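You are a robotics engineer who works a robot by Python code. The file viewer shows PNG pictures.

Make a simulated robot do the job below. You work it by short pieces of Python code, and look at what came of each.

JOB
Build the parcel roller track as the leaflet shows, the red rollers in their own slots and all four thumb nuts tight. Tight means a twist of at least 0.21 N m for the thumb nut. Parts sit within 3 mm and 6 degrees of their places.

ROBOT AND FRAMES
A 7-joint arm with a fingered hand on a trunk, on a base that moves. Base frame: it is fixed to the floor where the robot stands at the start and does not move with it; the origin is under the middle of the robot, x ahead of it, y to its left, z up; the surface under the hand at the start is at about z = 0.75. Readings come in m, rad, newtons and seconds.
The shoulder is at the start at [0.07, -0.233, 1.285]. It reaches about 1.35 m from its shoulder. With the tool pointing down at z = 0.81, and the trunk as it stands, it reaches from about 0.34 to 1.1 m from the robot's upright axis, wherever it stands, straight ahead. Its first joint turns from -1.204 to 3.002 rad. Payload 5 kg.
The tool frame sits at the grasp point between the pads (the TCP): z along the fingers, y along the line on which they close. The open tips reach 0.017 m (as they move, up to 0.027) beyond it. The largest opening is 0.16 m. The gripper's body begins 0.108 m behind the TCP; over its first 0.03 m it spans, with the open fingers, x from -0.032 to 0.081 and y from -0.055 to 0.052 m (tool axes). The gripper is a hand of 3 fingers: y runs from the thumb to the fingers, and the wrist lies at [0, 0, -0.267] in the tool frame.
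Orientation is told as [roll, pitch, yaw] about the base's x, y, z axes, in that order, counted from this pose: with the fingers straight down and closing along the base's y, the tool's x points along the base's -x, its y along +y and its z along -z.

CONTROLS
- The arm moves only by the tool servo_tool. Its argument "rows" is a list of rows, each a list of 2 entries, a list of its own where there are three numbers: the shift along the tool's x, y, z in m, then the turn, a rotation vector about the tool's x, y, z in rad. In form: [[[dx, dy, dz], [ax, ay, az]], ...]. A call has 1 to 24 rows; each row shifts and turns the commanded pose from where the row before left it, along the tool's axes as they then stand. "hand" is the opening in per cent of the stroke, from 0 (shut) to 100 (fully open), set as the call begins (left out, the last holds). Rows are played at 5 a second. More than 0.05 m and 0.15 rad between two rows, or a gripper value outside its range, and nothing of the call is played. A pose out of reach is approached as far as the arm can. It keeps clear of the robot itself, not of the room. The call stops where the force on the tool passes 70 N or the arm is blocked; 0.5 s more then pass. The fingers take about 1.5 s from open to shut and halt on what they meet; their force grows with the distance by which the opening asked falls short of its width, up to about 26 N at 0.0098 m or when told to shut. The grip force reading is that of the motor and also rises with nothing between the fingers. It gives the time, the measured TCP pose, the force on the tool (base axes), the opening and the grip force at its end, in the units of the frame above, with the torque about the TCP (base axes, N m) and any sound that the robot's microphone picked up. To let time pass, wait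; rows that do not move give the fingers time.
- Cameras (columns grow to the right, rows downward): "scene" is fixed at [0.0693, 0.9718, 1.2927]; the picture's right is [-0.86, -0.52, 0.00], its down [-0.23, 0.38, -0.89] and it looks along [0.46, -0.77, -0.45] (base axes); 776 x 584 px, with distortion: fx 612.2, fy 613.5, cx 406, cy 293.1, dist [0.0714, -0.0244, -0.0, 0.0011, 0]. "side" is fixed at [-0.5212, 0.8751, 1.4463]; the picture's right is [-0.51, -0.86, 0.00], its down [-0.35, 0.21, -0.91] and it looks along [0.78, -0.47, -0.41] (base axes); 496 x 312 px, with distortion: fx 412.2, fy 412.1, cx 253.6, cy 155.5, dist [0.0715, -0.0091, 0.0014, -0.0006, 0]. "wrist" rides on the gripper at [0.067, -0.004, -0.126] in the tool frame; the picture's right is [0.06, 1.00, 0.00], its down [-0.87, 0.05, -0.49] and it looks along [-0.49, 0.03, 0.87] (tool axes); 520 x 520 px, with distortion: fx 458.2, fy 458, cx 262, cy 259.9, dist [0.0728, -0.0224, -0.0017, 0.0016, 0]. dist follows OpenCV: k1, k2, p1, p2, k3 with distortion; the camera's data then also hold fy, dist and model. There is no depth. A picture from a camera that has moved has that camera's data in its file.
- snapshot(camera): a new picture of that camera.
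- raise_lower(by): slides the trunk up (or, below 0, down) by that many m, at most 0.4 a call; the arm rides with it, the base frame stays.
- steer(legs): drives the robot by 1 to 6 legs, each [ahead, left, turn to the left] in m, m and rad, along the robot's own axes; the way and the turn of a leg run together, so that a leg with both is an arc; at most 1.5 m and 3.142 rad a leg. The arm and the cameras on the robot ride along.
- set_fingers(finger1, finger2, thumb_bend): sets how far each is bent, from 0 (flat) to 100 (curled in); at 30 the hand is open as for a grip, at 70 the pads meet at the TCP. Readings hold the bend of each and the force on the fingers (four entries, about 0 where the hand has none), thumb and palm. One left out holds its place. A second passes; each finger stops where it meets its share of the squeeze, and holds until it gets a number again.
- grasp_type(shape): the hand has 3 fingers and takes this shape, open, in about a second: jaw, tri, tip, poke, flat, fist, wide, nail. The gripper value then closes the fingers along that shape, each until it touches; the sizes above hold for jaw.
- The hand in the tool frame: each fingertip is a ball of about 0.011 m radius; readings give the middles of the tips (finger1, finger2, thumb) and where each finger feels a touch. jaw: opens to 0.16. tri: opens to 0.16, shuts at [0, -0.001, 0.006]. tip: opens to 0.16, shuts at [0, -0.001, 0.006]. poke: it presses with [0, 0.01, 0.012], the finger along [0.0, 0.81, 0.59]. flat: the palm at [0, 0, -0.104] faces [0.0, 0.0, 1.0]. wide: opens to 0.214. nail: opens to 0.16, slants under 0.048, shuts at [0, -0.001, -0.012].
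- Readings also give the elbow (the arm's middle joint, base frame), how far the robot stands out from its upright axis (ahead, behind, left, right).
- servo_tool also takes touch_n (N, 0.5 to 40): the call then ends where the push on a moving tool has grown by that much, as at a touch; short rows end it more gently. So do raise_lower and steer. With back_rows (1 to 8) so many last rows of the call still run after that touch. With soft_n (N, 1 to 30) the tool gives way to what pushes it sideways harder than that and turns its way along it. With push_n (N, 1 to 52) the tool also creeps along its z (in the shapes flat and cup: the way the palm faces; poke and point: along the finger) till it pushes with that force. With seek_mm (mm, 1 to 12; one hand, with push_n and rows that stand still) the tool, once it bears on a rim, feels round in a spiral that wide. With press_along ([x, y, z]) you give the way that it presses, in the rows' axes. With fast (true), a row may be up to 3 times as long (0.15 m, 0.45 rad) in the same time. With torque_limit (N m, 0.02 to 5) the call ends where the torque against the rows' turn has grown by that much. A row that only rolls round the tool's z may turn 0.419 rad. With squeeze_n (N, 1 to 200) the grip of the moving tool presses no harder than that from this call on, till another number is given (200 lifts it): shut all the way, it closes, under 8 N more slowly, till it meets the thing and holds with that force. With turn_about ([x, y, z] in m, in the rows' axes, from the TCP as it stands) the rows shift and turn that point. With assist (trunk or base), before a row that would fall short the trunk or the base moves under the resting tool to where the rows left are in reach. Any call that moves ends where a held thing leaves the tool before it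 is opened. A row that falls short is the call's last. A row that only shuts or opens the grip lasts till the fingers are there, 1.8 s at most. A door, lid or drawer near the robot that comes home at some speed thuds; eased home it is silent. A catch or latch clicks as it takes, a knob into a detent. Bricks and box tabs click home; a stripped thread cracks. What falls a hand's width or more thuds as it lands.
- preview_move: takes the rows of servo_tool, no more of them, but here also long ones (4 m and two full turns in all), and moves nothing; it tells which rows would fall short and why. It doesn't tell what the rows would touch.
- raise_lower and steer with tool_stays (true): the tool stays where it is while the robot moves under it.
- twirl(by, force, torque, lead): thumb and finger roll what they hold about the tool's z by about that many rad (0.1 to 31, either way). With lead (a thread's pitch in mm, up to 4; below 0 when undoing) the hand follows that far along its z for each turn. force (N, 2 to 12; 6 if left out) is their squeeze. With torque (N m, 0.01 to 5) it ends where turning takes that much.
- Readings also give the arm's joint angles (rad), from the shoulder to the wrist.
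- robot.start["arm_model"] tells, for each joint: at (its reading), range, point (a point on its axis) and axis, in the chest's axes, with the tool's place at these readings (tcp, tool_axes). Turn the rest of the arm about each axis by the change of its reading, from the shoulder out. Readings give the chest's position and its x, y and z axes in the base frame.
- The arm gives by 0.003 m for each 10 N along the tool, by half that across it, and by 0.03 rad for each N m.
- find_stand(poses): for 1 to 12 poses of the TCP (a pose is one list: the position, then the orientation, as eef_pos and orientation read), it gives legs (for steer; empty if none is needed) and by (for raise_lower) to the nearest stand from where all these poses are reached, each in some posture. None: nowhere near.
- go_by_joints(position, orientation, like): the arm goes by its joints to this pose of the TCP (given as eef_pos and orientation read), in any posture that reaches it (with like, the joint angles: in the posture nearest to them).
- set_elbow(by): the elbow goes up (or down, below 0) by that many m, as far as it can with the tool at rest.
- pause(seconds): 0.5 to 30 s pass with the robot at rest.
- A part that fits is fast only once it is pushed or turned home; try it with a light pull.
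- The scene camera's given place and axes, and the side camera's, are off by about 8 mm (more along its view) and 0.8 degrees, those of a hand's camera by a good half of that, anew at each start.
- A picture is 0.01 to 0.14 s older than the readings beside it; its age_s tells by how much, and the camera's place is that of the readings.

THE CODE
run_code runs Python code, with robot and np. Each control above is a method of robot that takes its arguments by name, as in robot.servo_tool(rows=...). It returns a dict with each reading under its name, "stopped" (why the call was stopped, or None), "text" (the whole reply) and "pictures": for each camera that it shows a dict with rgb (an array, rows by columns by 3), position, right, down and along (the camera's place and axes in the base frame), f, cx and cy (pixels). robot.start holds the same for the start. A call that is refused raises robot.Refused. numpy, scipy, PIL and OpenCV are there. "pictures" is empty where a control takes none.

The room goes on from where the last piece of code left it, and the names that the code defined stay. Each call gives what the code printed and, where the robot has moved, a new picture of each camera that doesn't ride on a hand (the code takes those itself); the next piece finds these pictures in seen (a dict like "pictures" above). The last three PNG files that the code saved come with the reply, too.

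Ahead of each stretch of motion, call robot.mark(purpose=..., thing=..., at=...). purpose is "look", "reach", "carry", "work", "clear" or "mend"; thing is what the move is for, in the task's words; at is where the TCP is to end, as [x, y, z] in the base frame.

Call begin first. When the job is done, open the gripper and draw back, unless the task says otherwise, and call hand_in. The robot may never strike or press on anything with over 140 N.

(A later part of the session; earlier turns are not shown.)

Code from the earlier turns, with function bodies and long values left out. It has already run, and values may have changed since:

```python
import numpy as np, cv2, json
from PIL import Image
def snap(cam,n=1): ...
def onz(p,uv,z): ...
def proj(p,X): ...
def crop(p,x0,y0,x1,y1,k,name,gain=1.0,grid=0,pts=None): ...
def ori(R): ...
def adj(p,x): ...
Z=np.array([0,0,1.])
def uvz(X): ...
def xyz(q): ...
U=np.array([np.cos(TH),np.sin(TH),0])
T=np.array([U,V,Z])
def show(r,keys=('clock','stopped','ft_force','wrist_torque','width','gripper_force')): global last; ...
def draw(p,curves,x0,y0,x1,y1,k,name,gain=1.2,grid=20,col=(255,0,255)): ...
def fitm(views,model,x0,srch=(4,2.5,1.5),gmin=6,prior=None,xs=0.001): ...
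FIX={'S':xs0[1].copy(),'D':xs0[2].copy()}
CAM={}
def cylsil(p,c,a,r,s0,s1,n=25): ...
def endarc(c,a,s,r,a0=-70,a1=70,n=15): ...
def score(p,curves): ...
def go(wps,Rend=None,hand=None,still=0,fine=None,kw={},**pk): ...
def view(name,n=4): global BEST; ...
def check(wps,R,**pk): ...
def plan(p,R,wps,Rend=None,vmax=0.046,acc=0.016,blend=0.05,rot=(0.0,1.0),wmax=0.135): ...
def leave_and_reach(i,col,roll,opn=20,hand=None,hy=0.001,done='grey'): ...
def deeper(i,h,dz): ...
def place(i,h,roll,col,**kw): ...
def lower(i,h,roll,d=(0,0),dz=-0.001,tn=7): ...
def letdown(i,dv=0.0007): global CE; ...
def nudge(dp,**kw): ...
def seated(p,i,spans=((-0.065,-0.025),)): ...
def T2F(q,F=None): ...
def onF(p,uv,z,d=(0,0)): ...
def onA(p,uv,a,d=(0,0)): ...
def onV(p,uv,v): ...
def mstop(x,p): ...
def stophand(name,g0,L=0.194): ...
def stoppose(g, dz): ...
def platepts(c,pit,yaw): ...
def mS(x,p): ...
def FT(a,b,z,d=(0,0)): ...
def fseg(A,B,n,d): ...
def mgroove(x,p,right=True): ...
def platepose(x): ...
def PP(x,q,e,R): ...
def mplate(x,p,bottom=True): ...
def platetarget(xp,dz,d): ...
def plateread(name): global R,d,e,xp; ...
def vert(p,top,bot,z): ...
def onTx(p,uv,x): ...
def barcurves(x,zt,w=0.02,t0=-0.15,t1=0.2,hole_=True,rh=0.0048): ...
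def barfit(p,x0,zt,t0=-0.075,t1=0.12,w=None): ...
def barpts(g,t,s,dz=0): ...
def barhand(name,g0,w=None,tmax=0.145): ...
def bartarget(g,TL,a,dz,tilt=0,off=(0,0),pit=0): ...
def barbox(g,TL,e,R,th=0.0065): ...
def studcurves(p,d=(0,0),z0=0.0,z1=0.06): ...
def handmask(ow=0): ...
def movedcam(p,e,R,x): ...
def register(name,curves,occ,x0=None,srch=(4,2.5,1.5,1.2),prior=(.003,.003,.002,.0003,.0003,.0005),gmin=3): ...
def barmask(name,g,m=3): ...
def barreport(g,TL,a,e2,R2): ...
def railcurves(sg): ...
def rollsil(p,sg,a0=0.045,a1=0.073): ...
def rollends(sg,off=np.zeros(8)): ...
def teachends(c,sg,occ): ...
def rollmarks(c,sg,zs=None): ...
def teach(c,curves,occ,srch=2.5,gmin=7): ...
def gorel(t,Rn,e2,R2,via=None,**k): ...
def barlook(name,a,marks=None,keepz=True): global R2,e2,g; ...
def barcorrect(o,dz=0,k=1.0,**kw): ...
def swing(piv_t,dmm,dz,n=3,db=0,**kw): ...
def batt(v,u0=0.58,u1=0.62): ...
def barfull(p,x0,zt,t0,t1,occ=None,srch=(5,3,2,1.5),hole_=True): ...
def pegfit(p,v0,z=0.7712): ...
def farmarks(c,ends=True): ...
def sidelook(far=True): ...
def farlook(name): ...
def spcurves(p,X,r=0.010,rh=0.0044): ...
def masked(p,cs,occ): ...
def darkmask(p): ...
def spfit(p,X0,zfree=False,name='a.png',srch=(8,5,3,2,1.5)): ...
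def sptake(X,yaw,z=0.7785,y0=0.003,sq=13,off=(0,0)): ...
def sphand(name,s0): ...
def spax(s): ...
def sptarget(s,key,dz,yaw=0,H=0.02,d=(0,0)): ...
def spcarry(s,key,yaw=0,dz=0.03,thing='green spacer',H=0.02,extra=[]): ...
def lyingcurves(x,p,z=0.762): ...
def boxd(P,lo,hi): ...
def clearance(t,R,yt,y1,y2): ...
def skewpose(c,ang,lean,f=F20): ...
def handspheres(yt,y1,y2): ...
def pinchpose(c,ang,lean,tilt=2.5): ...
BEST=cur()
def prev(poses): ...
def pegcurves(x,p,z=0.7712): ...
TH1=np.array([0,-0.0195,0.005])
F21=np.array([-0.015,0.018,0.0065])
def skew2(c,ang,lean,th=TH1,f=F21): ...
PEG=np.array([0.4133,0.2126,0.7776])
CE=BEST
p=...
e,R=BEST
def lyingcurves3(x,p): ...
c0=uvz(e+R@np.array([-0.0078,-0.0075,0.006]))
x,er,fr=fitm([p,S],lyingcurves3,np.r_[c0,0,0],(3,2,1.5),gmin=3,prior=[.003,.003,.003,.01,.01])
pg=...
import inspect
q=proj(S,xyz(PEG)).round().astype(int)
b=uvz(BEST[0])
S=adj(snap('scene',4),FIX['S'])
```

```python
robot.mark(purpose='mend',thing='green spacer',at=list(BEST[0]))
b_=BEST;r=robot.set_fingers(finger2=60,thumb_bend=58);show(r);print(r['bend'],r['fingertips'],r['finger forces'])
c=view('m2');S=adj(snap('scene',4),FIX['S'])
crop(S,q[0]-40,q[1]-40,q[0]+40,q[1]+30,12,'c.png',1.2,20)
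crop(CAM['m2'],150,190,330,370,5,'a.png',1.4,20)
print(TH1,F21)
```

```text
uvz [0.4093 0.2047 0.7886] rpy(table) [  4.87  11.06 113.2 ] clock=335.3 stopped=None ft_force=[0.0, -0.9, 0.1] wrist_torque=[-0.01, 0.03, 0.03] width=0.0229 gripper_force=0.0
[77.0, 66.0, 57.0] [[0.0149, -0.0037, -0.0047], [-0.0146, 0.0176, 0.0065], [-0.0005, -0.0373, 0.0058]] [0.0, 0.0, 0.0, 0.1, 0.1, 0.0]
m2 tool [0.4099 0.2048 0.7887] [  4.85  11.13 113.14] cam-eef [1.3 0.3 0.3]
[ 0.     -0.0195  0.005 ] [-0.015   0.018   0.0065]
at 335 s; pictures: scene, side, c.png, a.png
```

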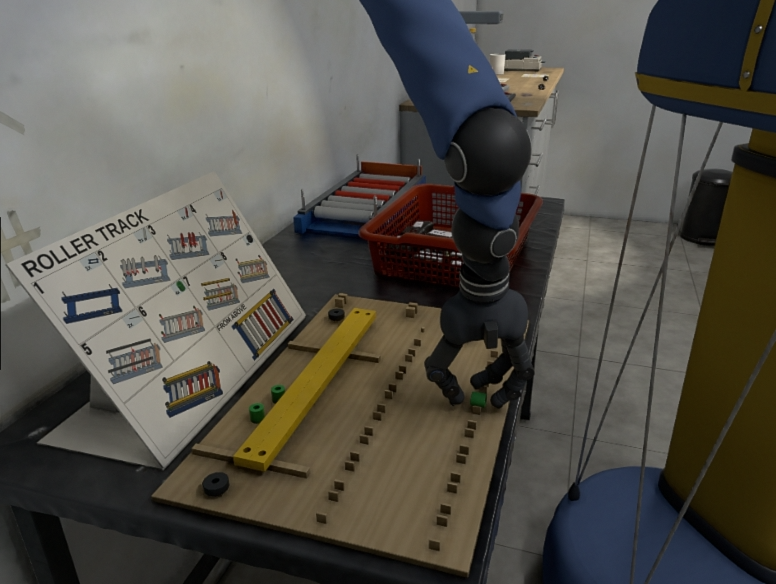

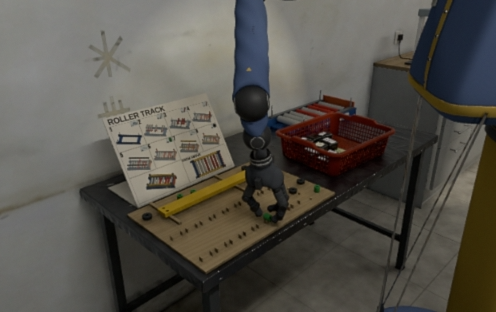

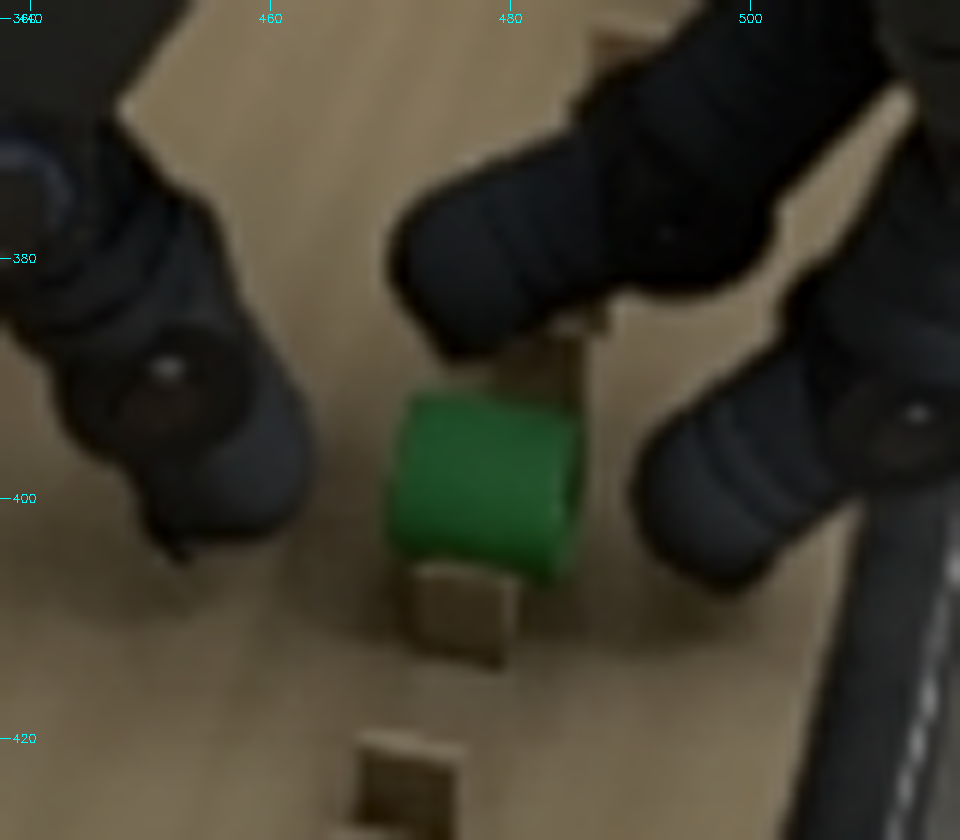

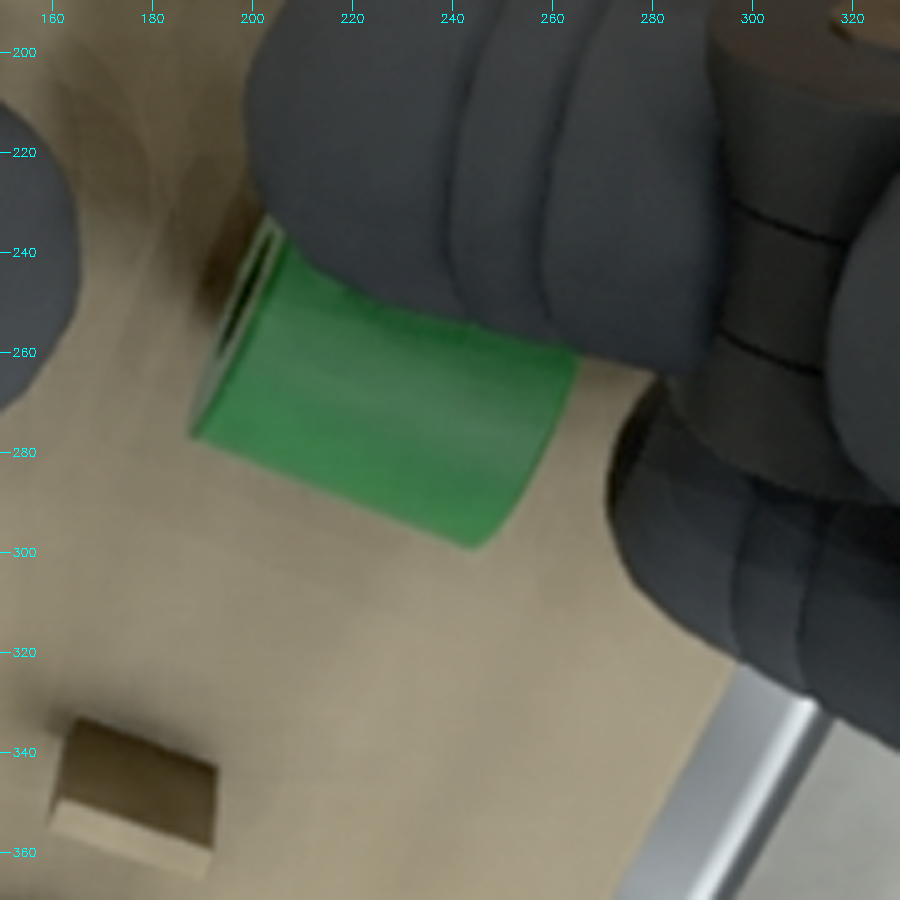

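```python
p=CAM['m0']
for px in [(597,160),(546,262),(357,697),(320,771),(258,908),(224,977)]:
    print(uvz(onz(p,np.array(px)/2-0.25,0.7712)))
t1,R1=skew2(PEG+[0.005,0,0],-90,62);print(t1,np.degrees(ori(T@R1)))
print(np.round(T@R1,3))
print(last['bend'],last['fingertips'])
```

```text
[0.4143 0.1519 0.7712]
[0.4149 0.1693 0.7712]
[0.4126 0.2562 0.7712]
[0.4129 0.2737 0.7712]
[0.4124 0.3074 0.7712]
[0.4126 0.3255 0.7712]
[0.4199 0.2103 0.7867] [36.2581 54.4221 39.6352]
[[-0.448 -0.144 -0.882]
 [-0.371  0.928  0.037]
 [ 0.813  0.344 -0.469]]
[77.0, 66.0, 57.0] [[0.0149, -0.0037, -0.0047], [-0.0146, 0.0176, 0.0065], [-0.0005, -0.0373, 0.0058]]
at 335 s; pictures: none, as the robot has not moved
```

```python
PEGV=[0.1519-0.052,0.1693-0.052,0.1519,0.1693,0.204,0.2215,0.2562,0.2737,0.3074,0.3255]
def pegclear(p,R,yt,y1,y2,sp=None):
    H=handspheres(yt,y1,y2);P=uvz(p+H[:,:3]@R.T);r=H[:,3];o={}
    d=np.min([boxd(P,(u-0.006,v-0.0018,0.75),(u+0.006,v+0.0018,0.7712)) for u in(0.4135,0.5437) for v in PEGV],0)-r;o['pegs']=(round(d.min()*1000,1),int(H[d.argmin(),4]))
    d=P[:,2]-0.759-r;o['tray']=round(d.min()*1000,1)
    if sp is not None:
        Q=P-sp;d=np.hypot(np.maximum(np.abs(Q[:,0])-0.01,0),np.maximum(np.hypot(Q[:,1],Q[:,2])-0.01,0))-r;o['sp']=(round(d.min()*1000,1),int(H[d.argmin(),4]))
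    return o
S=adj(snap('scene',4),FIX['S'])
# spacer's place from the wrist picture
p=CAM['m2']
f=lambda x,p:[c for c in [endarc(xyz([x[0],x[1],0.7776]),U,s*0.01,0.01,-60,60,14) for s in(-1,1)]]+cylsil(p,xyz([x[0],x[1],0.7776]),U,0.01,-0.008,0.008,10)
x,er,fr=fitm(p,f,[0.4133,0.2128],(6,4,2,1.5),gmin=4,prior=[.01,.01]);print(x,er,fr)
draw(p,[proj(p,k) for k in f(x,p)],150,190,330,370,5,'a.png',1.4)
SPC=np.array([x[0],0.2128,0.7776])
t1,R1=skew2(SPC+[0.005,0,0.0],-90,62)
b=uvz(BEST[0]);wps=[b+[0,0,0.045],t1+[0.012,0,0.05],t1+[0.004,0,0.022]];pk=dict(acc=0.012,blend=0.02,rot=(0.2,0.85))
ps=plan(*CE,[xyz(w) for w in wps],R1,**pk)
for P_,R_ in ps: print(uvz(P_),pegclear(P_,R_,-0.036,None,0.030,SPC))
for k in np.linspace(1,0,5): print(pegclear(xyz(t1+k*np.array([0.004,0,0.022])),R1,-0.036,None,0.030,SPC))
print(pegclear(xyz(t1),R1,-0.0195,None,0.018,SPC))
check(wps+[t1],R1,**pk)
```

```text
[0.4138 0.2123] 0.12108087842336093 0.7083333333333334
[0.4091 0.2039 0.7971] {'pegs': (np.float64(18.2), 0), 'tray': np.float64(19.2), 'sp': (np.float64(7.6), 0)}
[0.4093 0.2042 0.8078] {'pegs': (np.float64(25.7), 0), 'tray': np.float64(29.3), 'sp': (np.float64(11.3), 0)}
[0.4094 0.2043 0.8118] {'pegs': (np.float64(28.3), 0), 'tray': np.float64(31.8), 'sp': (np.float64(13.0), 0)}
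[0.4096 0.2044 0.8162] {'pegs': (np.float64(29.9), 0), 'tray': np.float64(34.2), 'sp': (np.float64(14.9), 0)}
[0.4099 0.2046 0.82  ] {'pegs': (np.float64(31.5), 0), 'tray': np.float64(36.2), 'sp': (np.float64(16.9), 0)}
[0.4106 0.2048 0.8235] {'pegs': (np.float64(32.9), 0), 'tray': np.float64(38.1), 'sp': (np.float64(18.9), 0)}
[0.4115 0.2051 0.8267] {'pegs': (np.float64(34.5), 0), 'tray': np.float64(40.0), 'sp': (np.float64(21.2), 0)}
[0.4129 0.2055 0.8296] {'pegs': (np.float64(36.4), 0), 'tray': np.float64(41.9), 'sp': (np.float64(23.7), 0)}
[0.4148 0.206  0.8321] {'pegs': (np.float64(38.4), 0), 'tray': np.float64(43.6), 'sp': (np.float64(26.3), 0)}
[0.4173 0.2067 0.834 ] {'pegs': (np.float64(40.3), 0), 'tray': np.float64(45.1), 'sp': (np.float64(28.6), 0)}
[0.4202 0.2074 0.835 ] {'pegs': (np.float64(40.3), 0), 'tray': np.float64(46.1), 'sp': (np.float64(30.6), 0)}
[0.4235 0.2083 0.8353] {'pegs': (np.float64(40.1), 0), 'tray': np.float64(46.6), 'sp': (np.float64(32.0), 0)}
[0.4266 0.2092 0.834 ] {'pegs': (np.float64(38.9), 0), 'tray': np.float64(45.9), 'sp': (np.float64(32.1), 0)}
[0.4285 0.2099 0.8307] {'pegs': (np.float64(35.6), 0), 'tray': np.float64(43.5), 'sp': (np.float64(30.5), 0)}
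[0.4287 0.2103 0.8265] {'pegs': (np.float64(31.2), 0), 'tray': np.float64(40.4), 'sp': (np.float64(28.0), 0)}
[0.4282 0.2104 0.8228] {'pegs': (np.float64(27.5), 0), 'tray': np.float64(37.6), 'sp': (np.float64(25.9), 0)}
[0.4262 0.2105 0.8147] {'pegs': (np.float64(19.4), 0), 'tray': np.float64(30.0), 'sp': (np.float64(21.1), 0)}
[0.4245 0.2105 0.8087] {'pegs': (np.float64(13.2), 0), 'tray': np.float64(23.9), 'sp': (np.float64(18.1), 0)}
{'pegs': (np.float64(13.2), 0), 'tray': np.float64(23.9), 'sp': (np.float64(18.1), 0)}
{'pegs': (np.float64(7.9), 0), 'tray': np.float64(18.4), 'sp': (np.float64(16.1), 0)}
{'pegs': (np.float64(2.8), 0), 'tray': np.float64(12.9), 'sp': (np.float64(14.6), 2)}
{'pegs': (np.float64(-1.8), 0), 'tray': np.float64(7.4), 'sp': (np.float64(9.5), 1)}
{'pegs': (np.float64(-4.5), 0), 'tray': np.float64(1.9), 'sp': (np.float64(4.3), 1)}
{'pegs': (np.float64(0.5), 0), 'tray': np.float64(7.6), 'sp': (np.float64(-0.8), 0)}
preview: every row is in reach
at 335 s; pictures: scene, side, a.png
```

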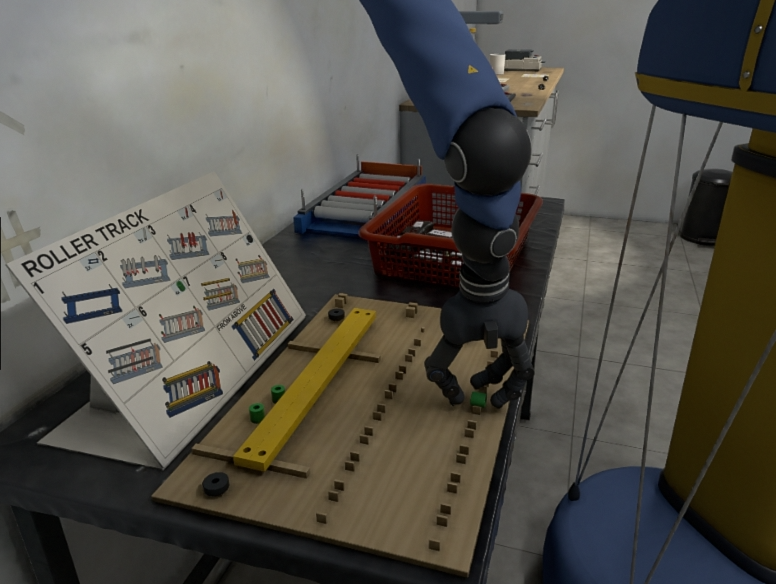

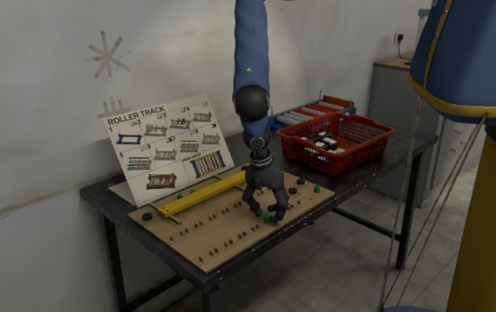

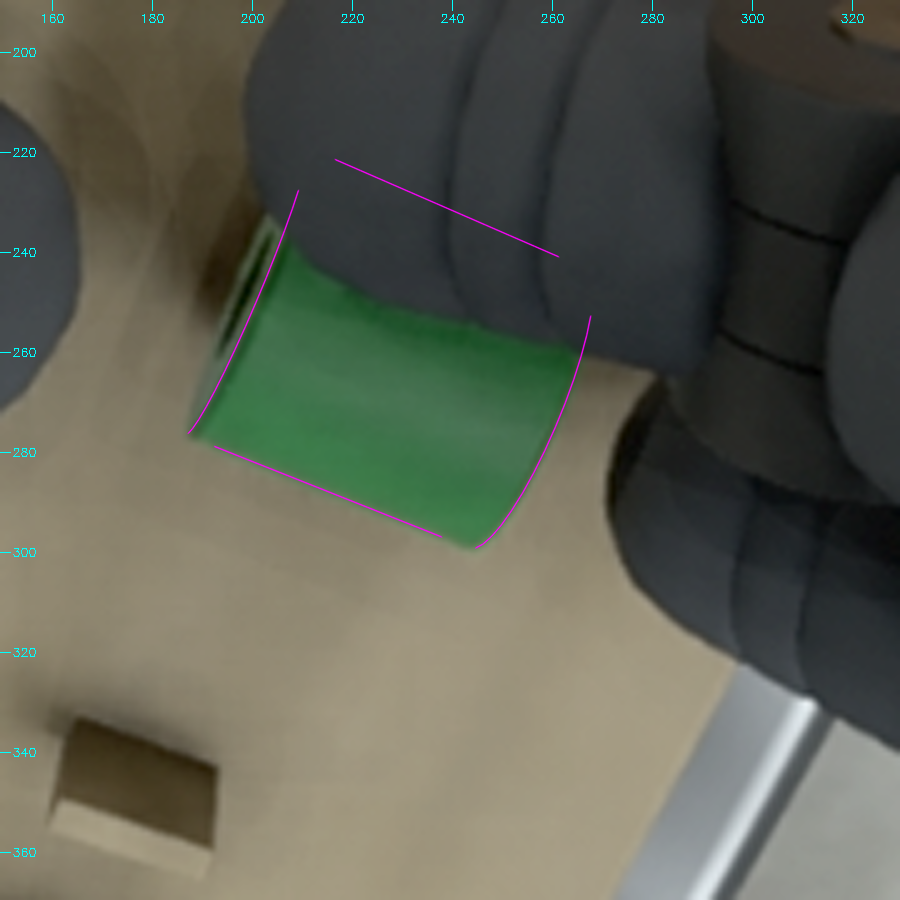

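```python
SPC=np.array([0.4136,0.2125,0.7776]);t1,R1=skew2(SPC+[0.005,0,0.0],-90,62)
robot.mark(purpose='mend',thing='green spacer',at=list(xyz(t1)))
wps=[b+[0,0,0.045],t1+[0.012,0,0.05],t1+[0.002,0,0.024]]
go(wps,R1,fine=False,**pk)
print(last['bend'],last['fingertips'])
c=view('m3');S=adj(snap('scene',4),FIX['S']);p=CAM['m3']
x,er,fr=fitm(p,f,[0.4136,0.2125],(8,6,4,2,1.5),gmin=4,prior=[.01,.01]);print(x,er,fr)
draw(p,[proj(p,k) for k in f(x,p)],100,150,420,470,3,'a.png',1.4)
crop(S,q[0]-90,q[1]-70,q[0]+50,q[1]+40,7,'c.png',1.2,20)
```

```text
uvz [0.4214 0.2108 0.8116] rpy(table) [36.5  54.43 39.86] clock=339.2 stopped=None ft_force=[0.7, 1.4, 0.4] wrist_torque=[-0.01, 0.02, 0.01] width=0.0229 gripper_force=0.1
  rows 18 err mm [-0.8  0.6  0.9] deg [0.1  0.1  0.03] q [1.114, 0.426, -1.738, 1.358, -1.061, 0.749, 1.239]
  fingers [0.0, 0.0, 0.0, 0.0, 0.0, 0.1] 
[77.0, 60.0, 57.0] [[0.0149, -0.0037, -0.0047], [-0.0153, 0.0295, 0.0071], [-0.0005, -0.0373, 0.0058]]
m3 tool [0.4208 0.2114 0.811 ] [36.53 54.51 39.87] cam-eef [-1.1  1.1 -1.2]
[0.4155 0.2116] 0.4480800225199435 0.8125
at 339 s; pictures: scene, side, a.png, c.png
```

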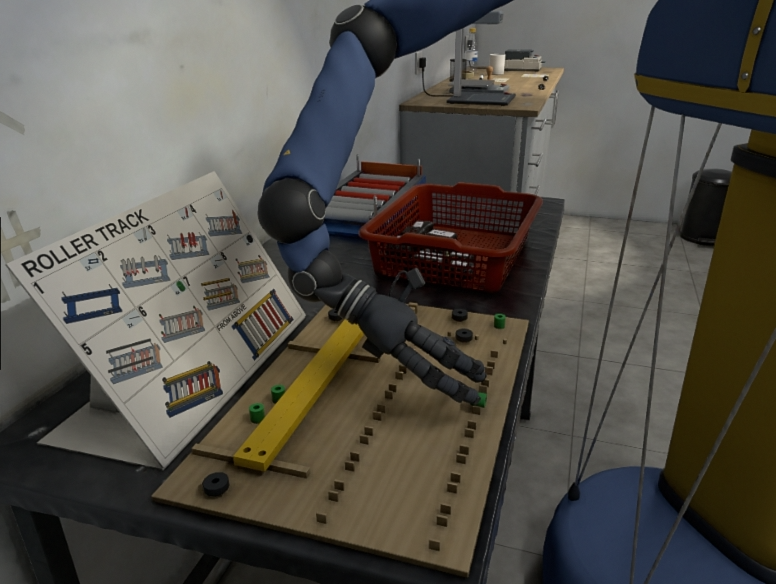

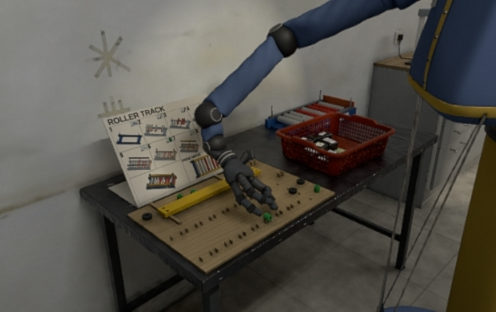

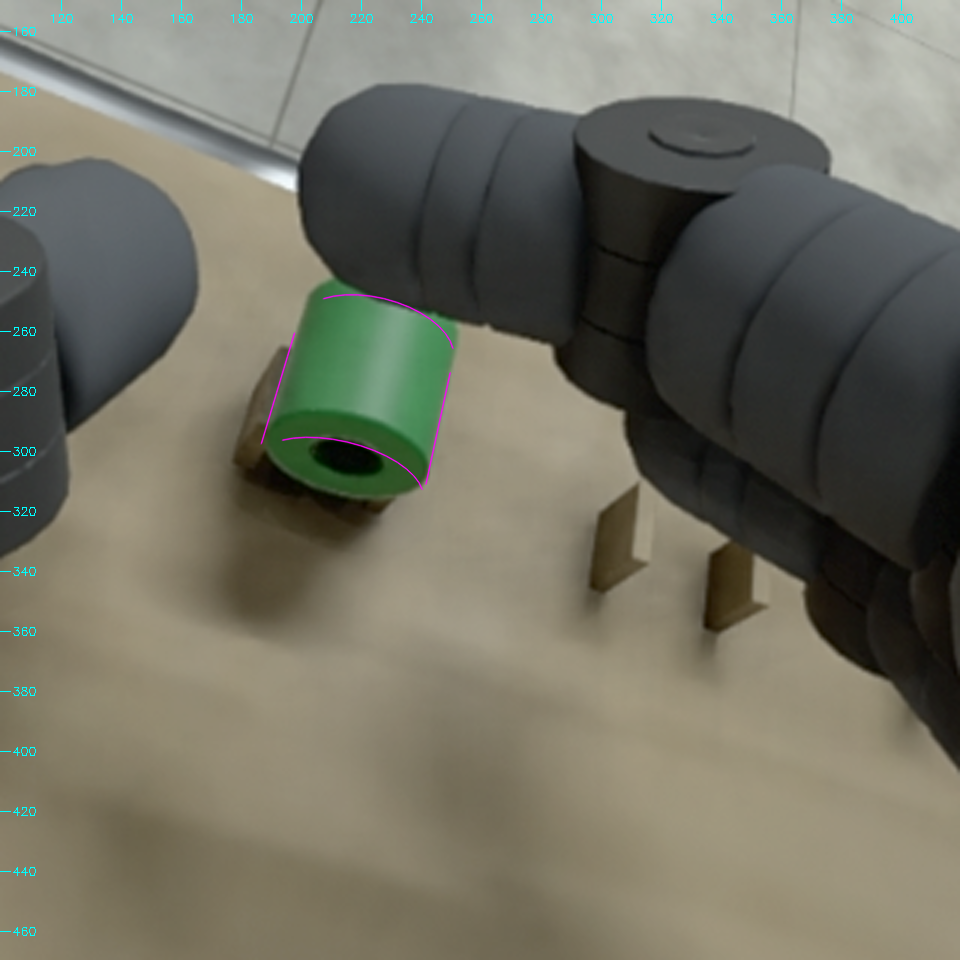

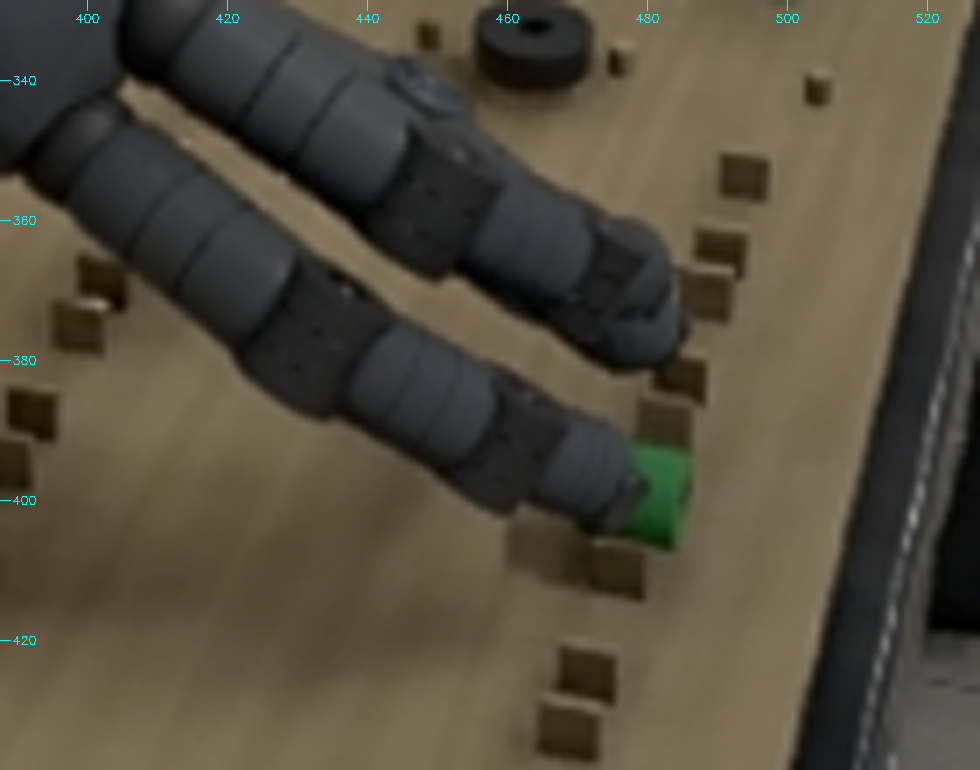

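```python
def lie(x,p):
    c=xyz(x[:3]);return [endarc(c,U,0.01,0.01,-180,180,40),endarc(c,U,0.01,0.00447,-180,180,24)]+cylsil(p,c,U,0.01,-0.006,0.008,10)
best=max((score(p,lie([0.4136+a,0.2125+b_,0.7776],p)[:2]),a,b_) for a in np.arange(-6,6.1,0.5)*1e-3 for b_ in np.arange(-3,3.1,0.5)*1e-3);print(best)
x,er,fr=fitm(p,lie,[0.4136+best[1],0.2125+best[2],0.7776],(3,2,1.5),gmin=3,prior=[.01,.01,.01]);print(x,er,fr)
x2,er,fr=fitm(p,lie,[0.4136+best[1],0.2125+best[2],0.7776],(3,2,1.5),gmin=3,prior=[.01,.01,.0001]);print(x2,er,fr)
draw(p,[proj(p,k) for k in lie(x,p)],150,210,290,350,7,'a.png',1.4)
```

```text
(np.float64(8.195108857746678), np.float64(-0.0015), np.float64(-0.001))
[0.412  0.2117 0.7772] 0.3741130821028497 1.0
[0.4122 0.2116 0.7776] 0.37328894848268424 1.0
at 339 s; pictures: a.png
```

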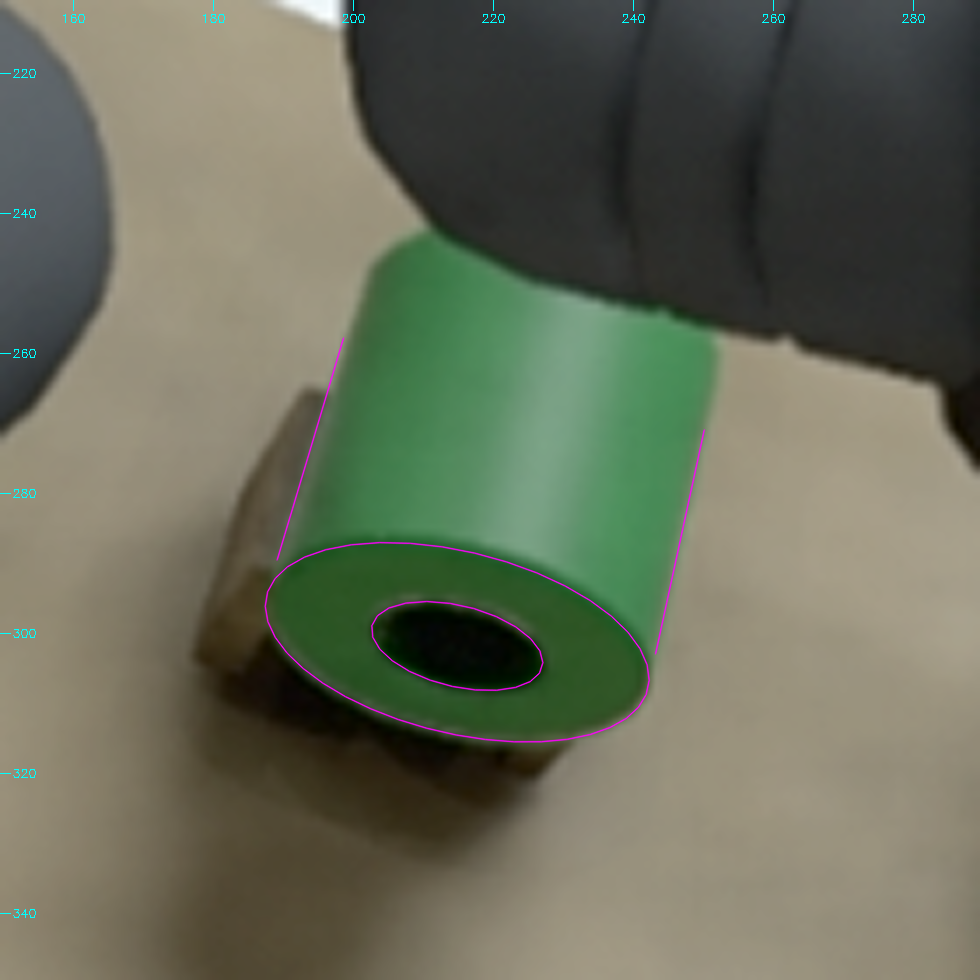

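```python
SPC=np.array([0.4122,0.2116,0.7776]);t1,R1=skew2(SPC+[0.0045,0,0.0003],-90,62)
robot.mark(purpose='mend',thing='green spacer',at=list(xyz(t1)))
b_=BEST;r=robot.set_fingers(finger2=62,thumb_bend=63);show(r);print(r['bend'],r['fingertips']);BEST=b_
yt,y2=r['fingertips'][2][1],r['fingertips'][1][1]
print(pegclear(xyz(t1),R1,yt,None,y2,SPC))
if yt>-0.030:
    go([t1+[0,0,0.003]],R1,fine=True,acc=0.006,still=1)
    c=view('m4');p=CAM['m4']
    x,er,fr=fitm(p,lie,SPC,(5,3,2,1.5),gmin=3,prior=[.01,.01,.001]);print(x,er,fr)
    draw(p,[proj(p,k) for k in lie(x,p)],130,170,330,370,5,'a.png',1.4)
    e,R=BEST;tips=np.array(last['fingertips']);print('tips rel. spacer mm',np.round(1000*(uvz(e+tips@R.T)-x),1))
    S=adj(snap('scene',4),FIX['S']);crop(S,q[0]-50,q[1]-40,q[0]+30,q[1]+30,12,'c.png',1.2,20)
```

```text
uvz [0.4217 0.2105 0.8116] rpy(table) [36.5  54.43 39.74] clock=340.2 stopped=None ft_force=[-1.5, 0.6, 0.3] wrist_torque=[0.03, -0.02, -0.02] width=0.0135 gripper_force=0.2
[77.0, 62.0, 63.0] [[0.0149, -0.0037, -0.0047], [-0.0147, 0.0257, 0.0072], [-0.0003, -0.0266, 0.0054]]
{'pegs': (np.float64(1.2), 0), 'tray': np.float64(5.5), 'sp': (np.float64(4.6), 1)}
uvz [0.4212 0.2105 0.7885] rpy(table) [35.58 54.2  39.17] clock=341.4 stopped=None ft_force=[0.3, 0.6, -0.5] wrist_torque=[0.01, 0.01, 0.01] width=0.0134 gripper_force=0.1
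  rows 5 err mm [ 2.9  1.2 -1.5] deg [-0.17 -0.42  0.09] q [1.112, 0.41, -1.775, 1.33, -1.033, 0.754, 1.232]
  fingers [0.0, 0.0, 0.1, 0.1, 0.0, 0.1] 
m4 tool [0.4203 0.2104 0.7886] [35.6  54.27 39.18] cam-eef [-1.7 -0.2  0.2]
[0.4111 0.2132 0.7745] 0.3736571579719711 0.8928571428571429
tips rel. spacer mm [[  7.1 -11.9  27.2]
 [  5.8  26.7   7.5]
 [  9.  -26.4   3.1]]
at 341 s; pictures: scene, side, a.png, c.png
```

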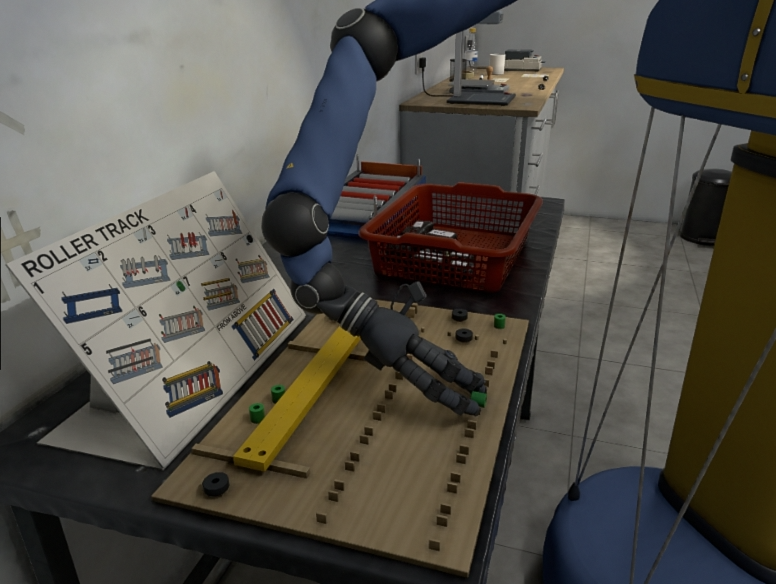

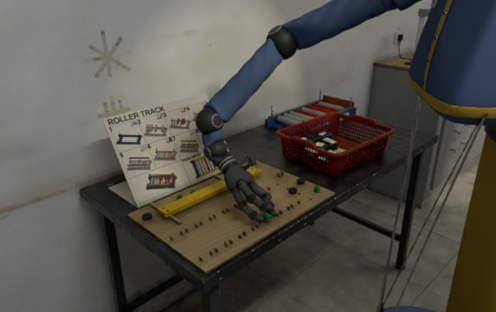

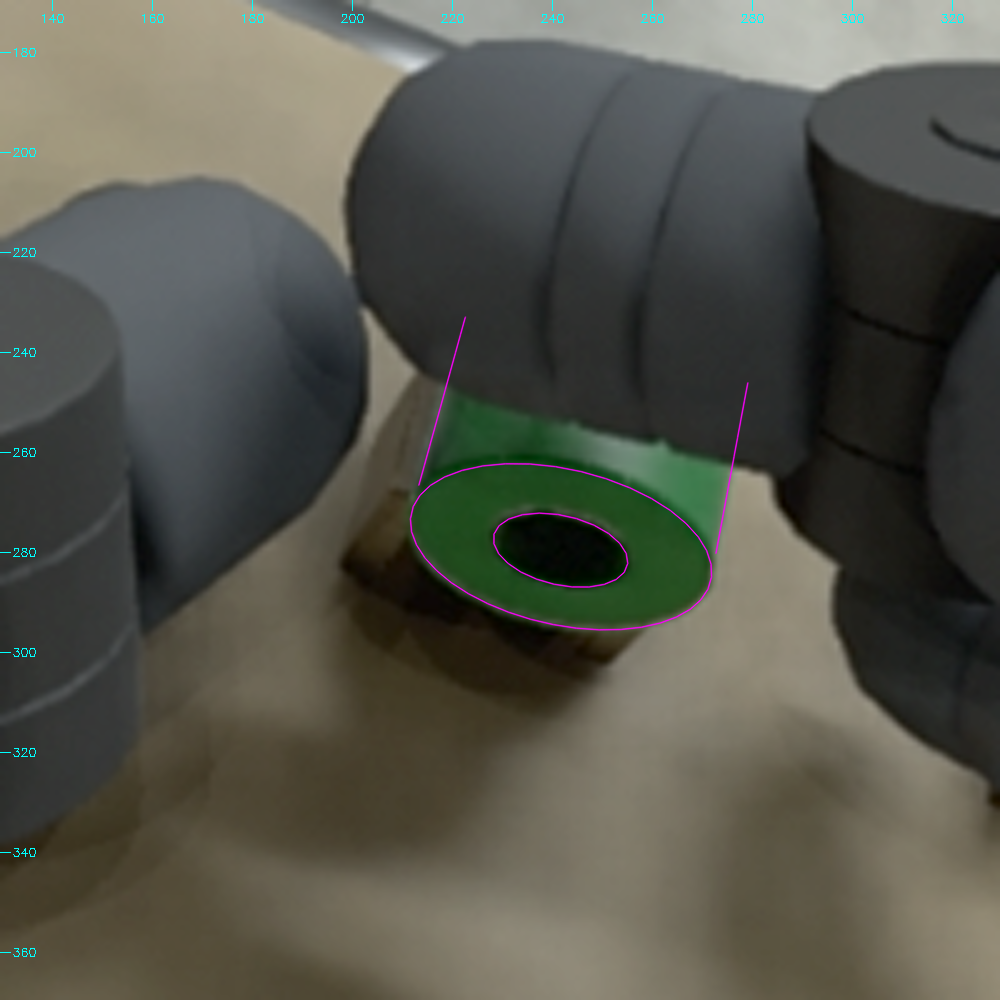

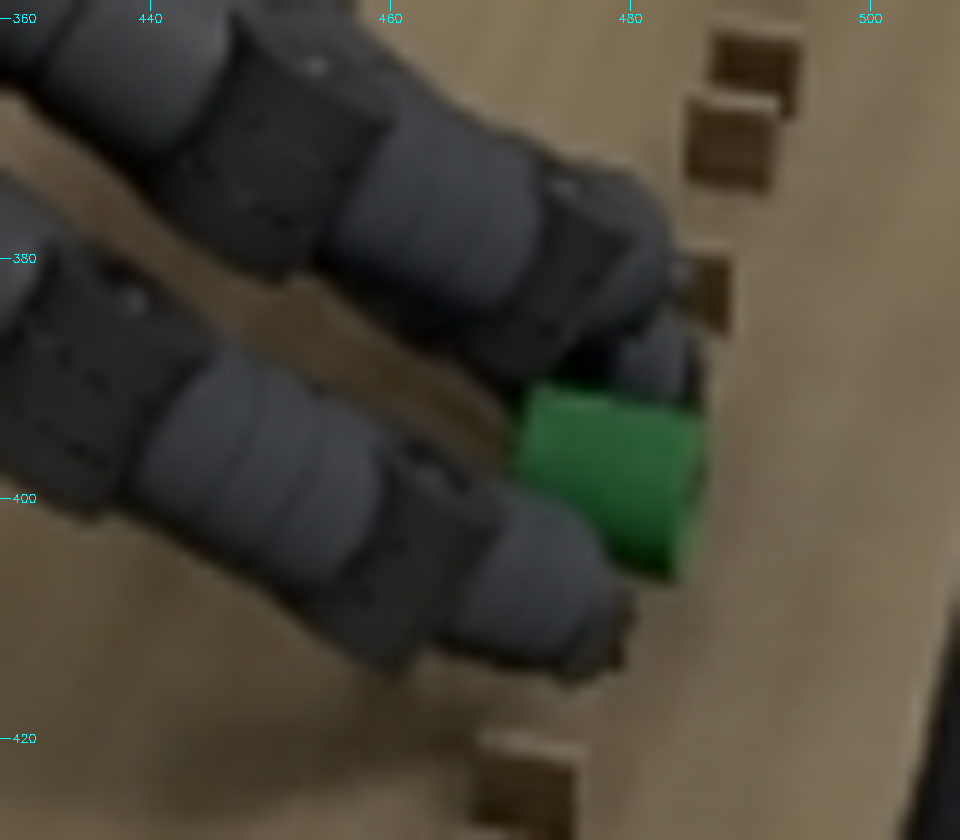

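```python
x,er,fr=fitm(p,lie,[0.4128,0.2125,0.7772],(5,3,2,1.5),gmin=3,prior=[.01,.01,.00002]);print(x,er,fr)
e,R=BEST;mid=uvz(e+R@((TH1+F21)/2));print('mid rel',np.round(1000*(mid-x),1))
d=x+[0.004,0,0.0]-mid;print(d)
nudge(d,still=1)
c=view('m5');p=CAM['m5']
x,er,fr=fitm(p,lie,[x[0],x[1],0.7772],(5,3,2,1.5),gmin=3,prior=[.01,.01,.00002]);print(x,er,fr)
e,R=BEST;mid=uvz(e+R@((TH1+F21)/2));print('mid rel',np.round(1000*(mid-x),1))
draw(p,[proj(p,k) for k in lie(x,p)],130,170,330,370,5,'a.png',1.4)
S=adj(snap('scene',4),FIX['S']);tips=np.array(last['fingertips'])
draw(S,[proj(S,k) for k in lie(x,S)]+[[proj(S,e+R@t)] for t in tips],q[0]-50,q[1]-40,q[0]+30,q[1]+30,12,'c.png',1.2)
```

```text
[0.4128 0.2124 0.7772] 0.44265348839602414 0.9047619047619048
mid rel [6.  0.3 2.3]
[-0.002  -0.0003 -0.0023]
uvz [0.4178 0.2102 0.7876] rpy(table) [35.58 54.2  39.17] clock=342.0 stopped=None ft_force=[0.0, -0.4, 0.6] wrist_torque=[-0.02, 0.0, -0.01] width=0.0134 gripper_force=0.1
  rows 2 err mm [-0.5  0.1  1.3] deg [ 0.03 -0.06  0.01] q [1.108, 0.412, -1.773, 1.335, -1.031, 0.749, 1.234]
  fingers [0.0, 0.0, 0.0, 0.0, 0.0, 0.0] 
m5 tool [0.4172 0.2094 0.7874] [35.62 54.22 39.24] cam-eef [-1.3 -1.5 -0.4]
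[0.4123 0.2124 0.7772] 0.3751481819359756 0.9523809523809523
mid rel [ 3.3 -0.7  1.1]
at 342 s; pictures: scene, side, a.png, c.png
```

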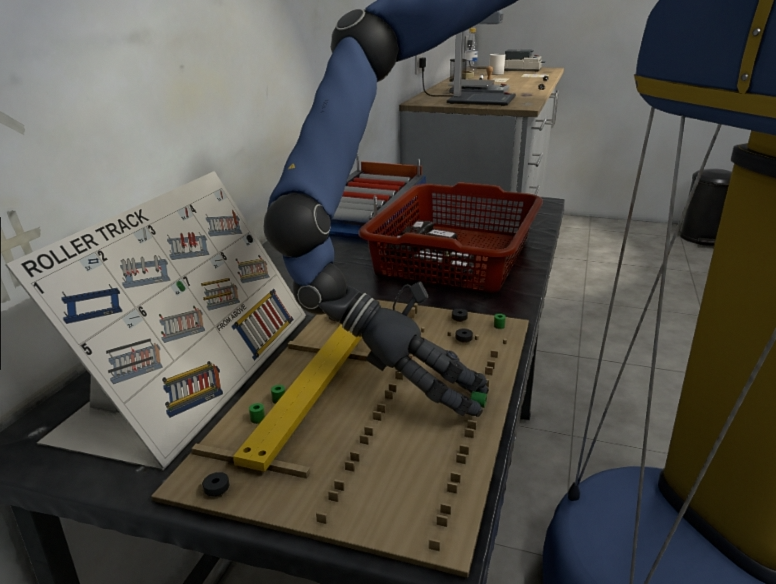

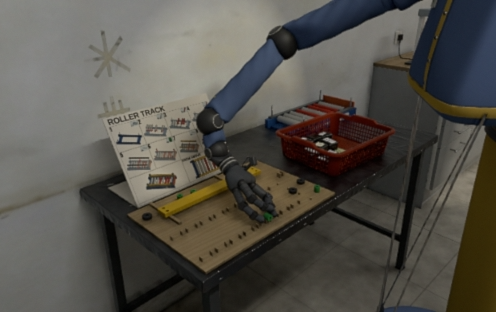

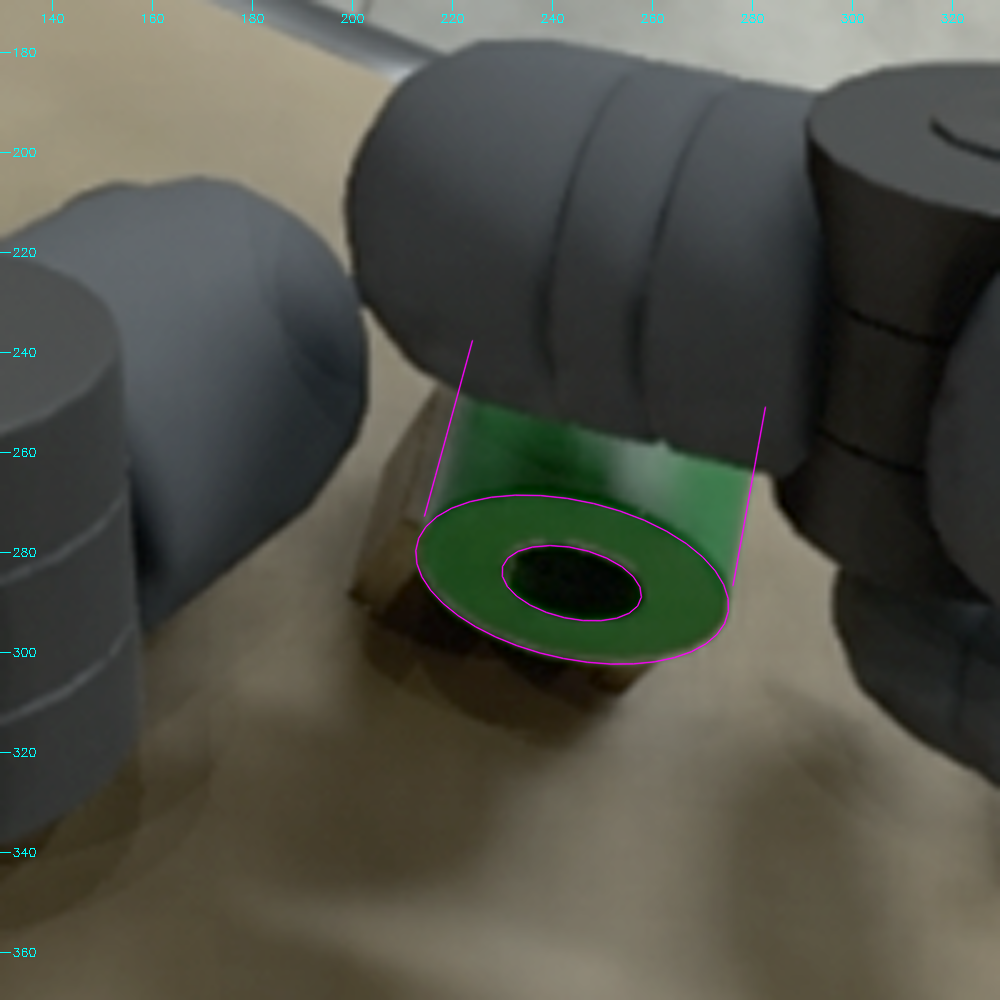

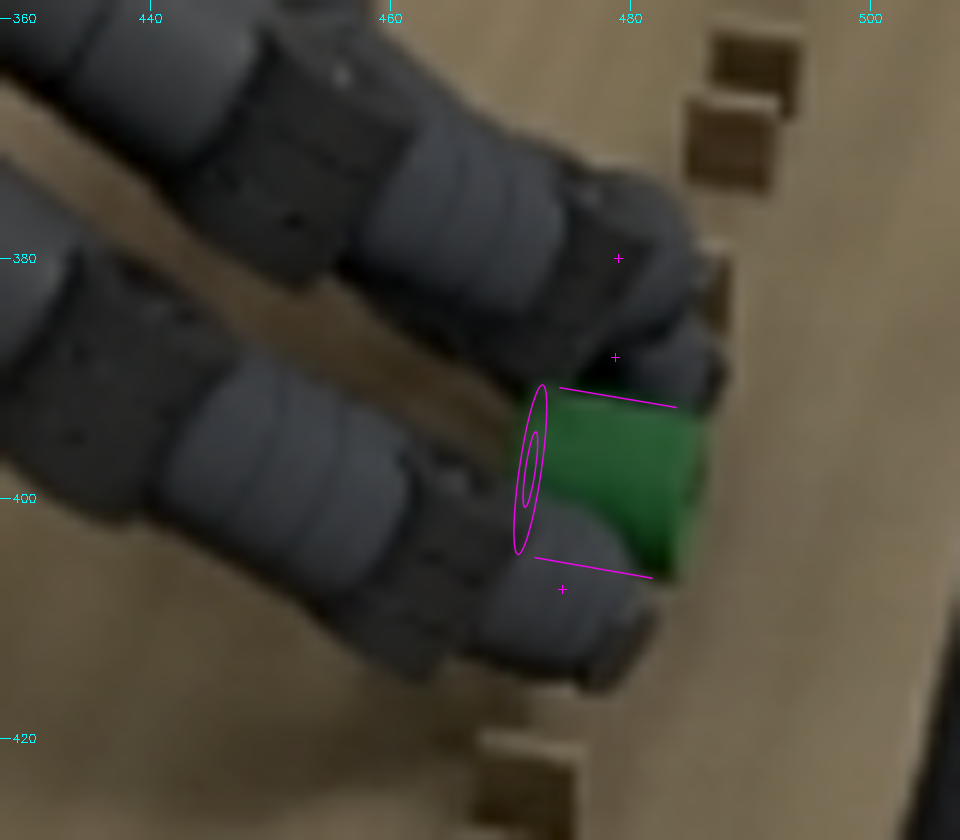

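```python
robot.mark(purpose='mend',thing='green spacer',at=list(BEST[0]))
b_=BEST;r=robot.set_fingers(finger2=72,thumb_bend=72);show(r);print(r['bend'],r['fingertips'],r['finger forces'],r['touch']);BEST=b_
c=view('m6');p=CAM['m6']
x,er,fr=fitm(p,lie,[x[0],x[1],0.7772],(5,3,2,1.5),gmin=3,prior=[.01,.01,.00002]);print(x,er,fr)
e,R=BEST;tips=np.array(last['fingertips']);print('tips rel. spacer mm',np.round(1000*(uvz(e+tips@R.T)-x),1))
draw(p,[proj(p,k) for k in lie(x,p)],130,170,330,370,5,'a.png',1.4)
S=adj(snap('scene',4),FIX['S'])
draw(S,[proj(S,k) for k in lie(x,S)]+[[proj(S,e+R@t)] for t in tips],q[0]-50,q[1]-40,q[0]+30,q[1]+30,12,'c.png',1.2)
```

```text
uvz [0.4182 0.2096 0.7878] rpy(table) [35.52 54.37 39.06] clock=343.3 stopped=None ft_force=[0.8, -1.9, 1.8] wrist_torque=[-0.02, -0.02, 0.03] width=0.0065 gripper_force=4.9
[77.0, 66.0, 69.0] [[0.0156, -0.0031, -0.0037], [-0.0147, 0.0186, 0.007], [-0.0002, -0.0147, 0.0066]] [0.0, 3.2, 0.0, 0.0, 6.6, 0.1] [None, [-0.0124, 0.0097, 0.0057], [-0.0021, -0.0073, 0.0055]]
m6 tool [0.4175 0.2088 0.7876] [35.57 54.32 39.15] cam-eef [-1.3 -1.5 -0.4]
[0.4113 0.2142 0.7772] 0.38613915315295605 0.9285714285714286
tips rel. spacer mm [[  2.9 -14.1  23.8]
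 [  4.   17.6   1.4]
 [  2.7 -18.7   2.1]]
at 343 s; pictures: scene, side, a.png, c.png
```

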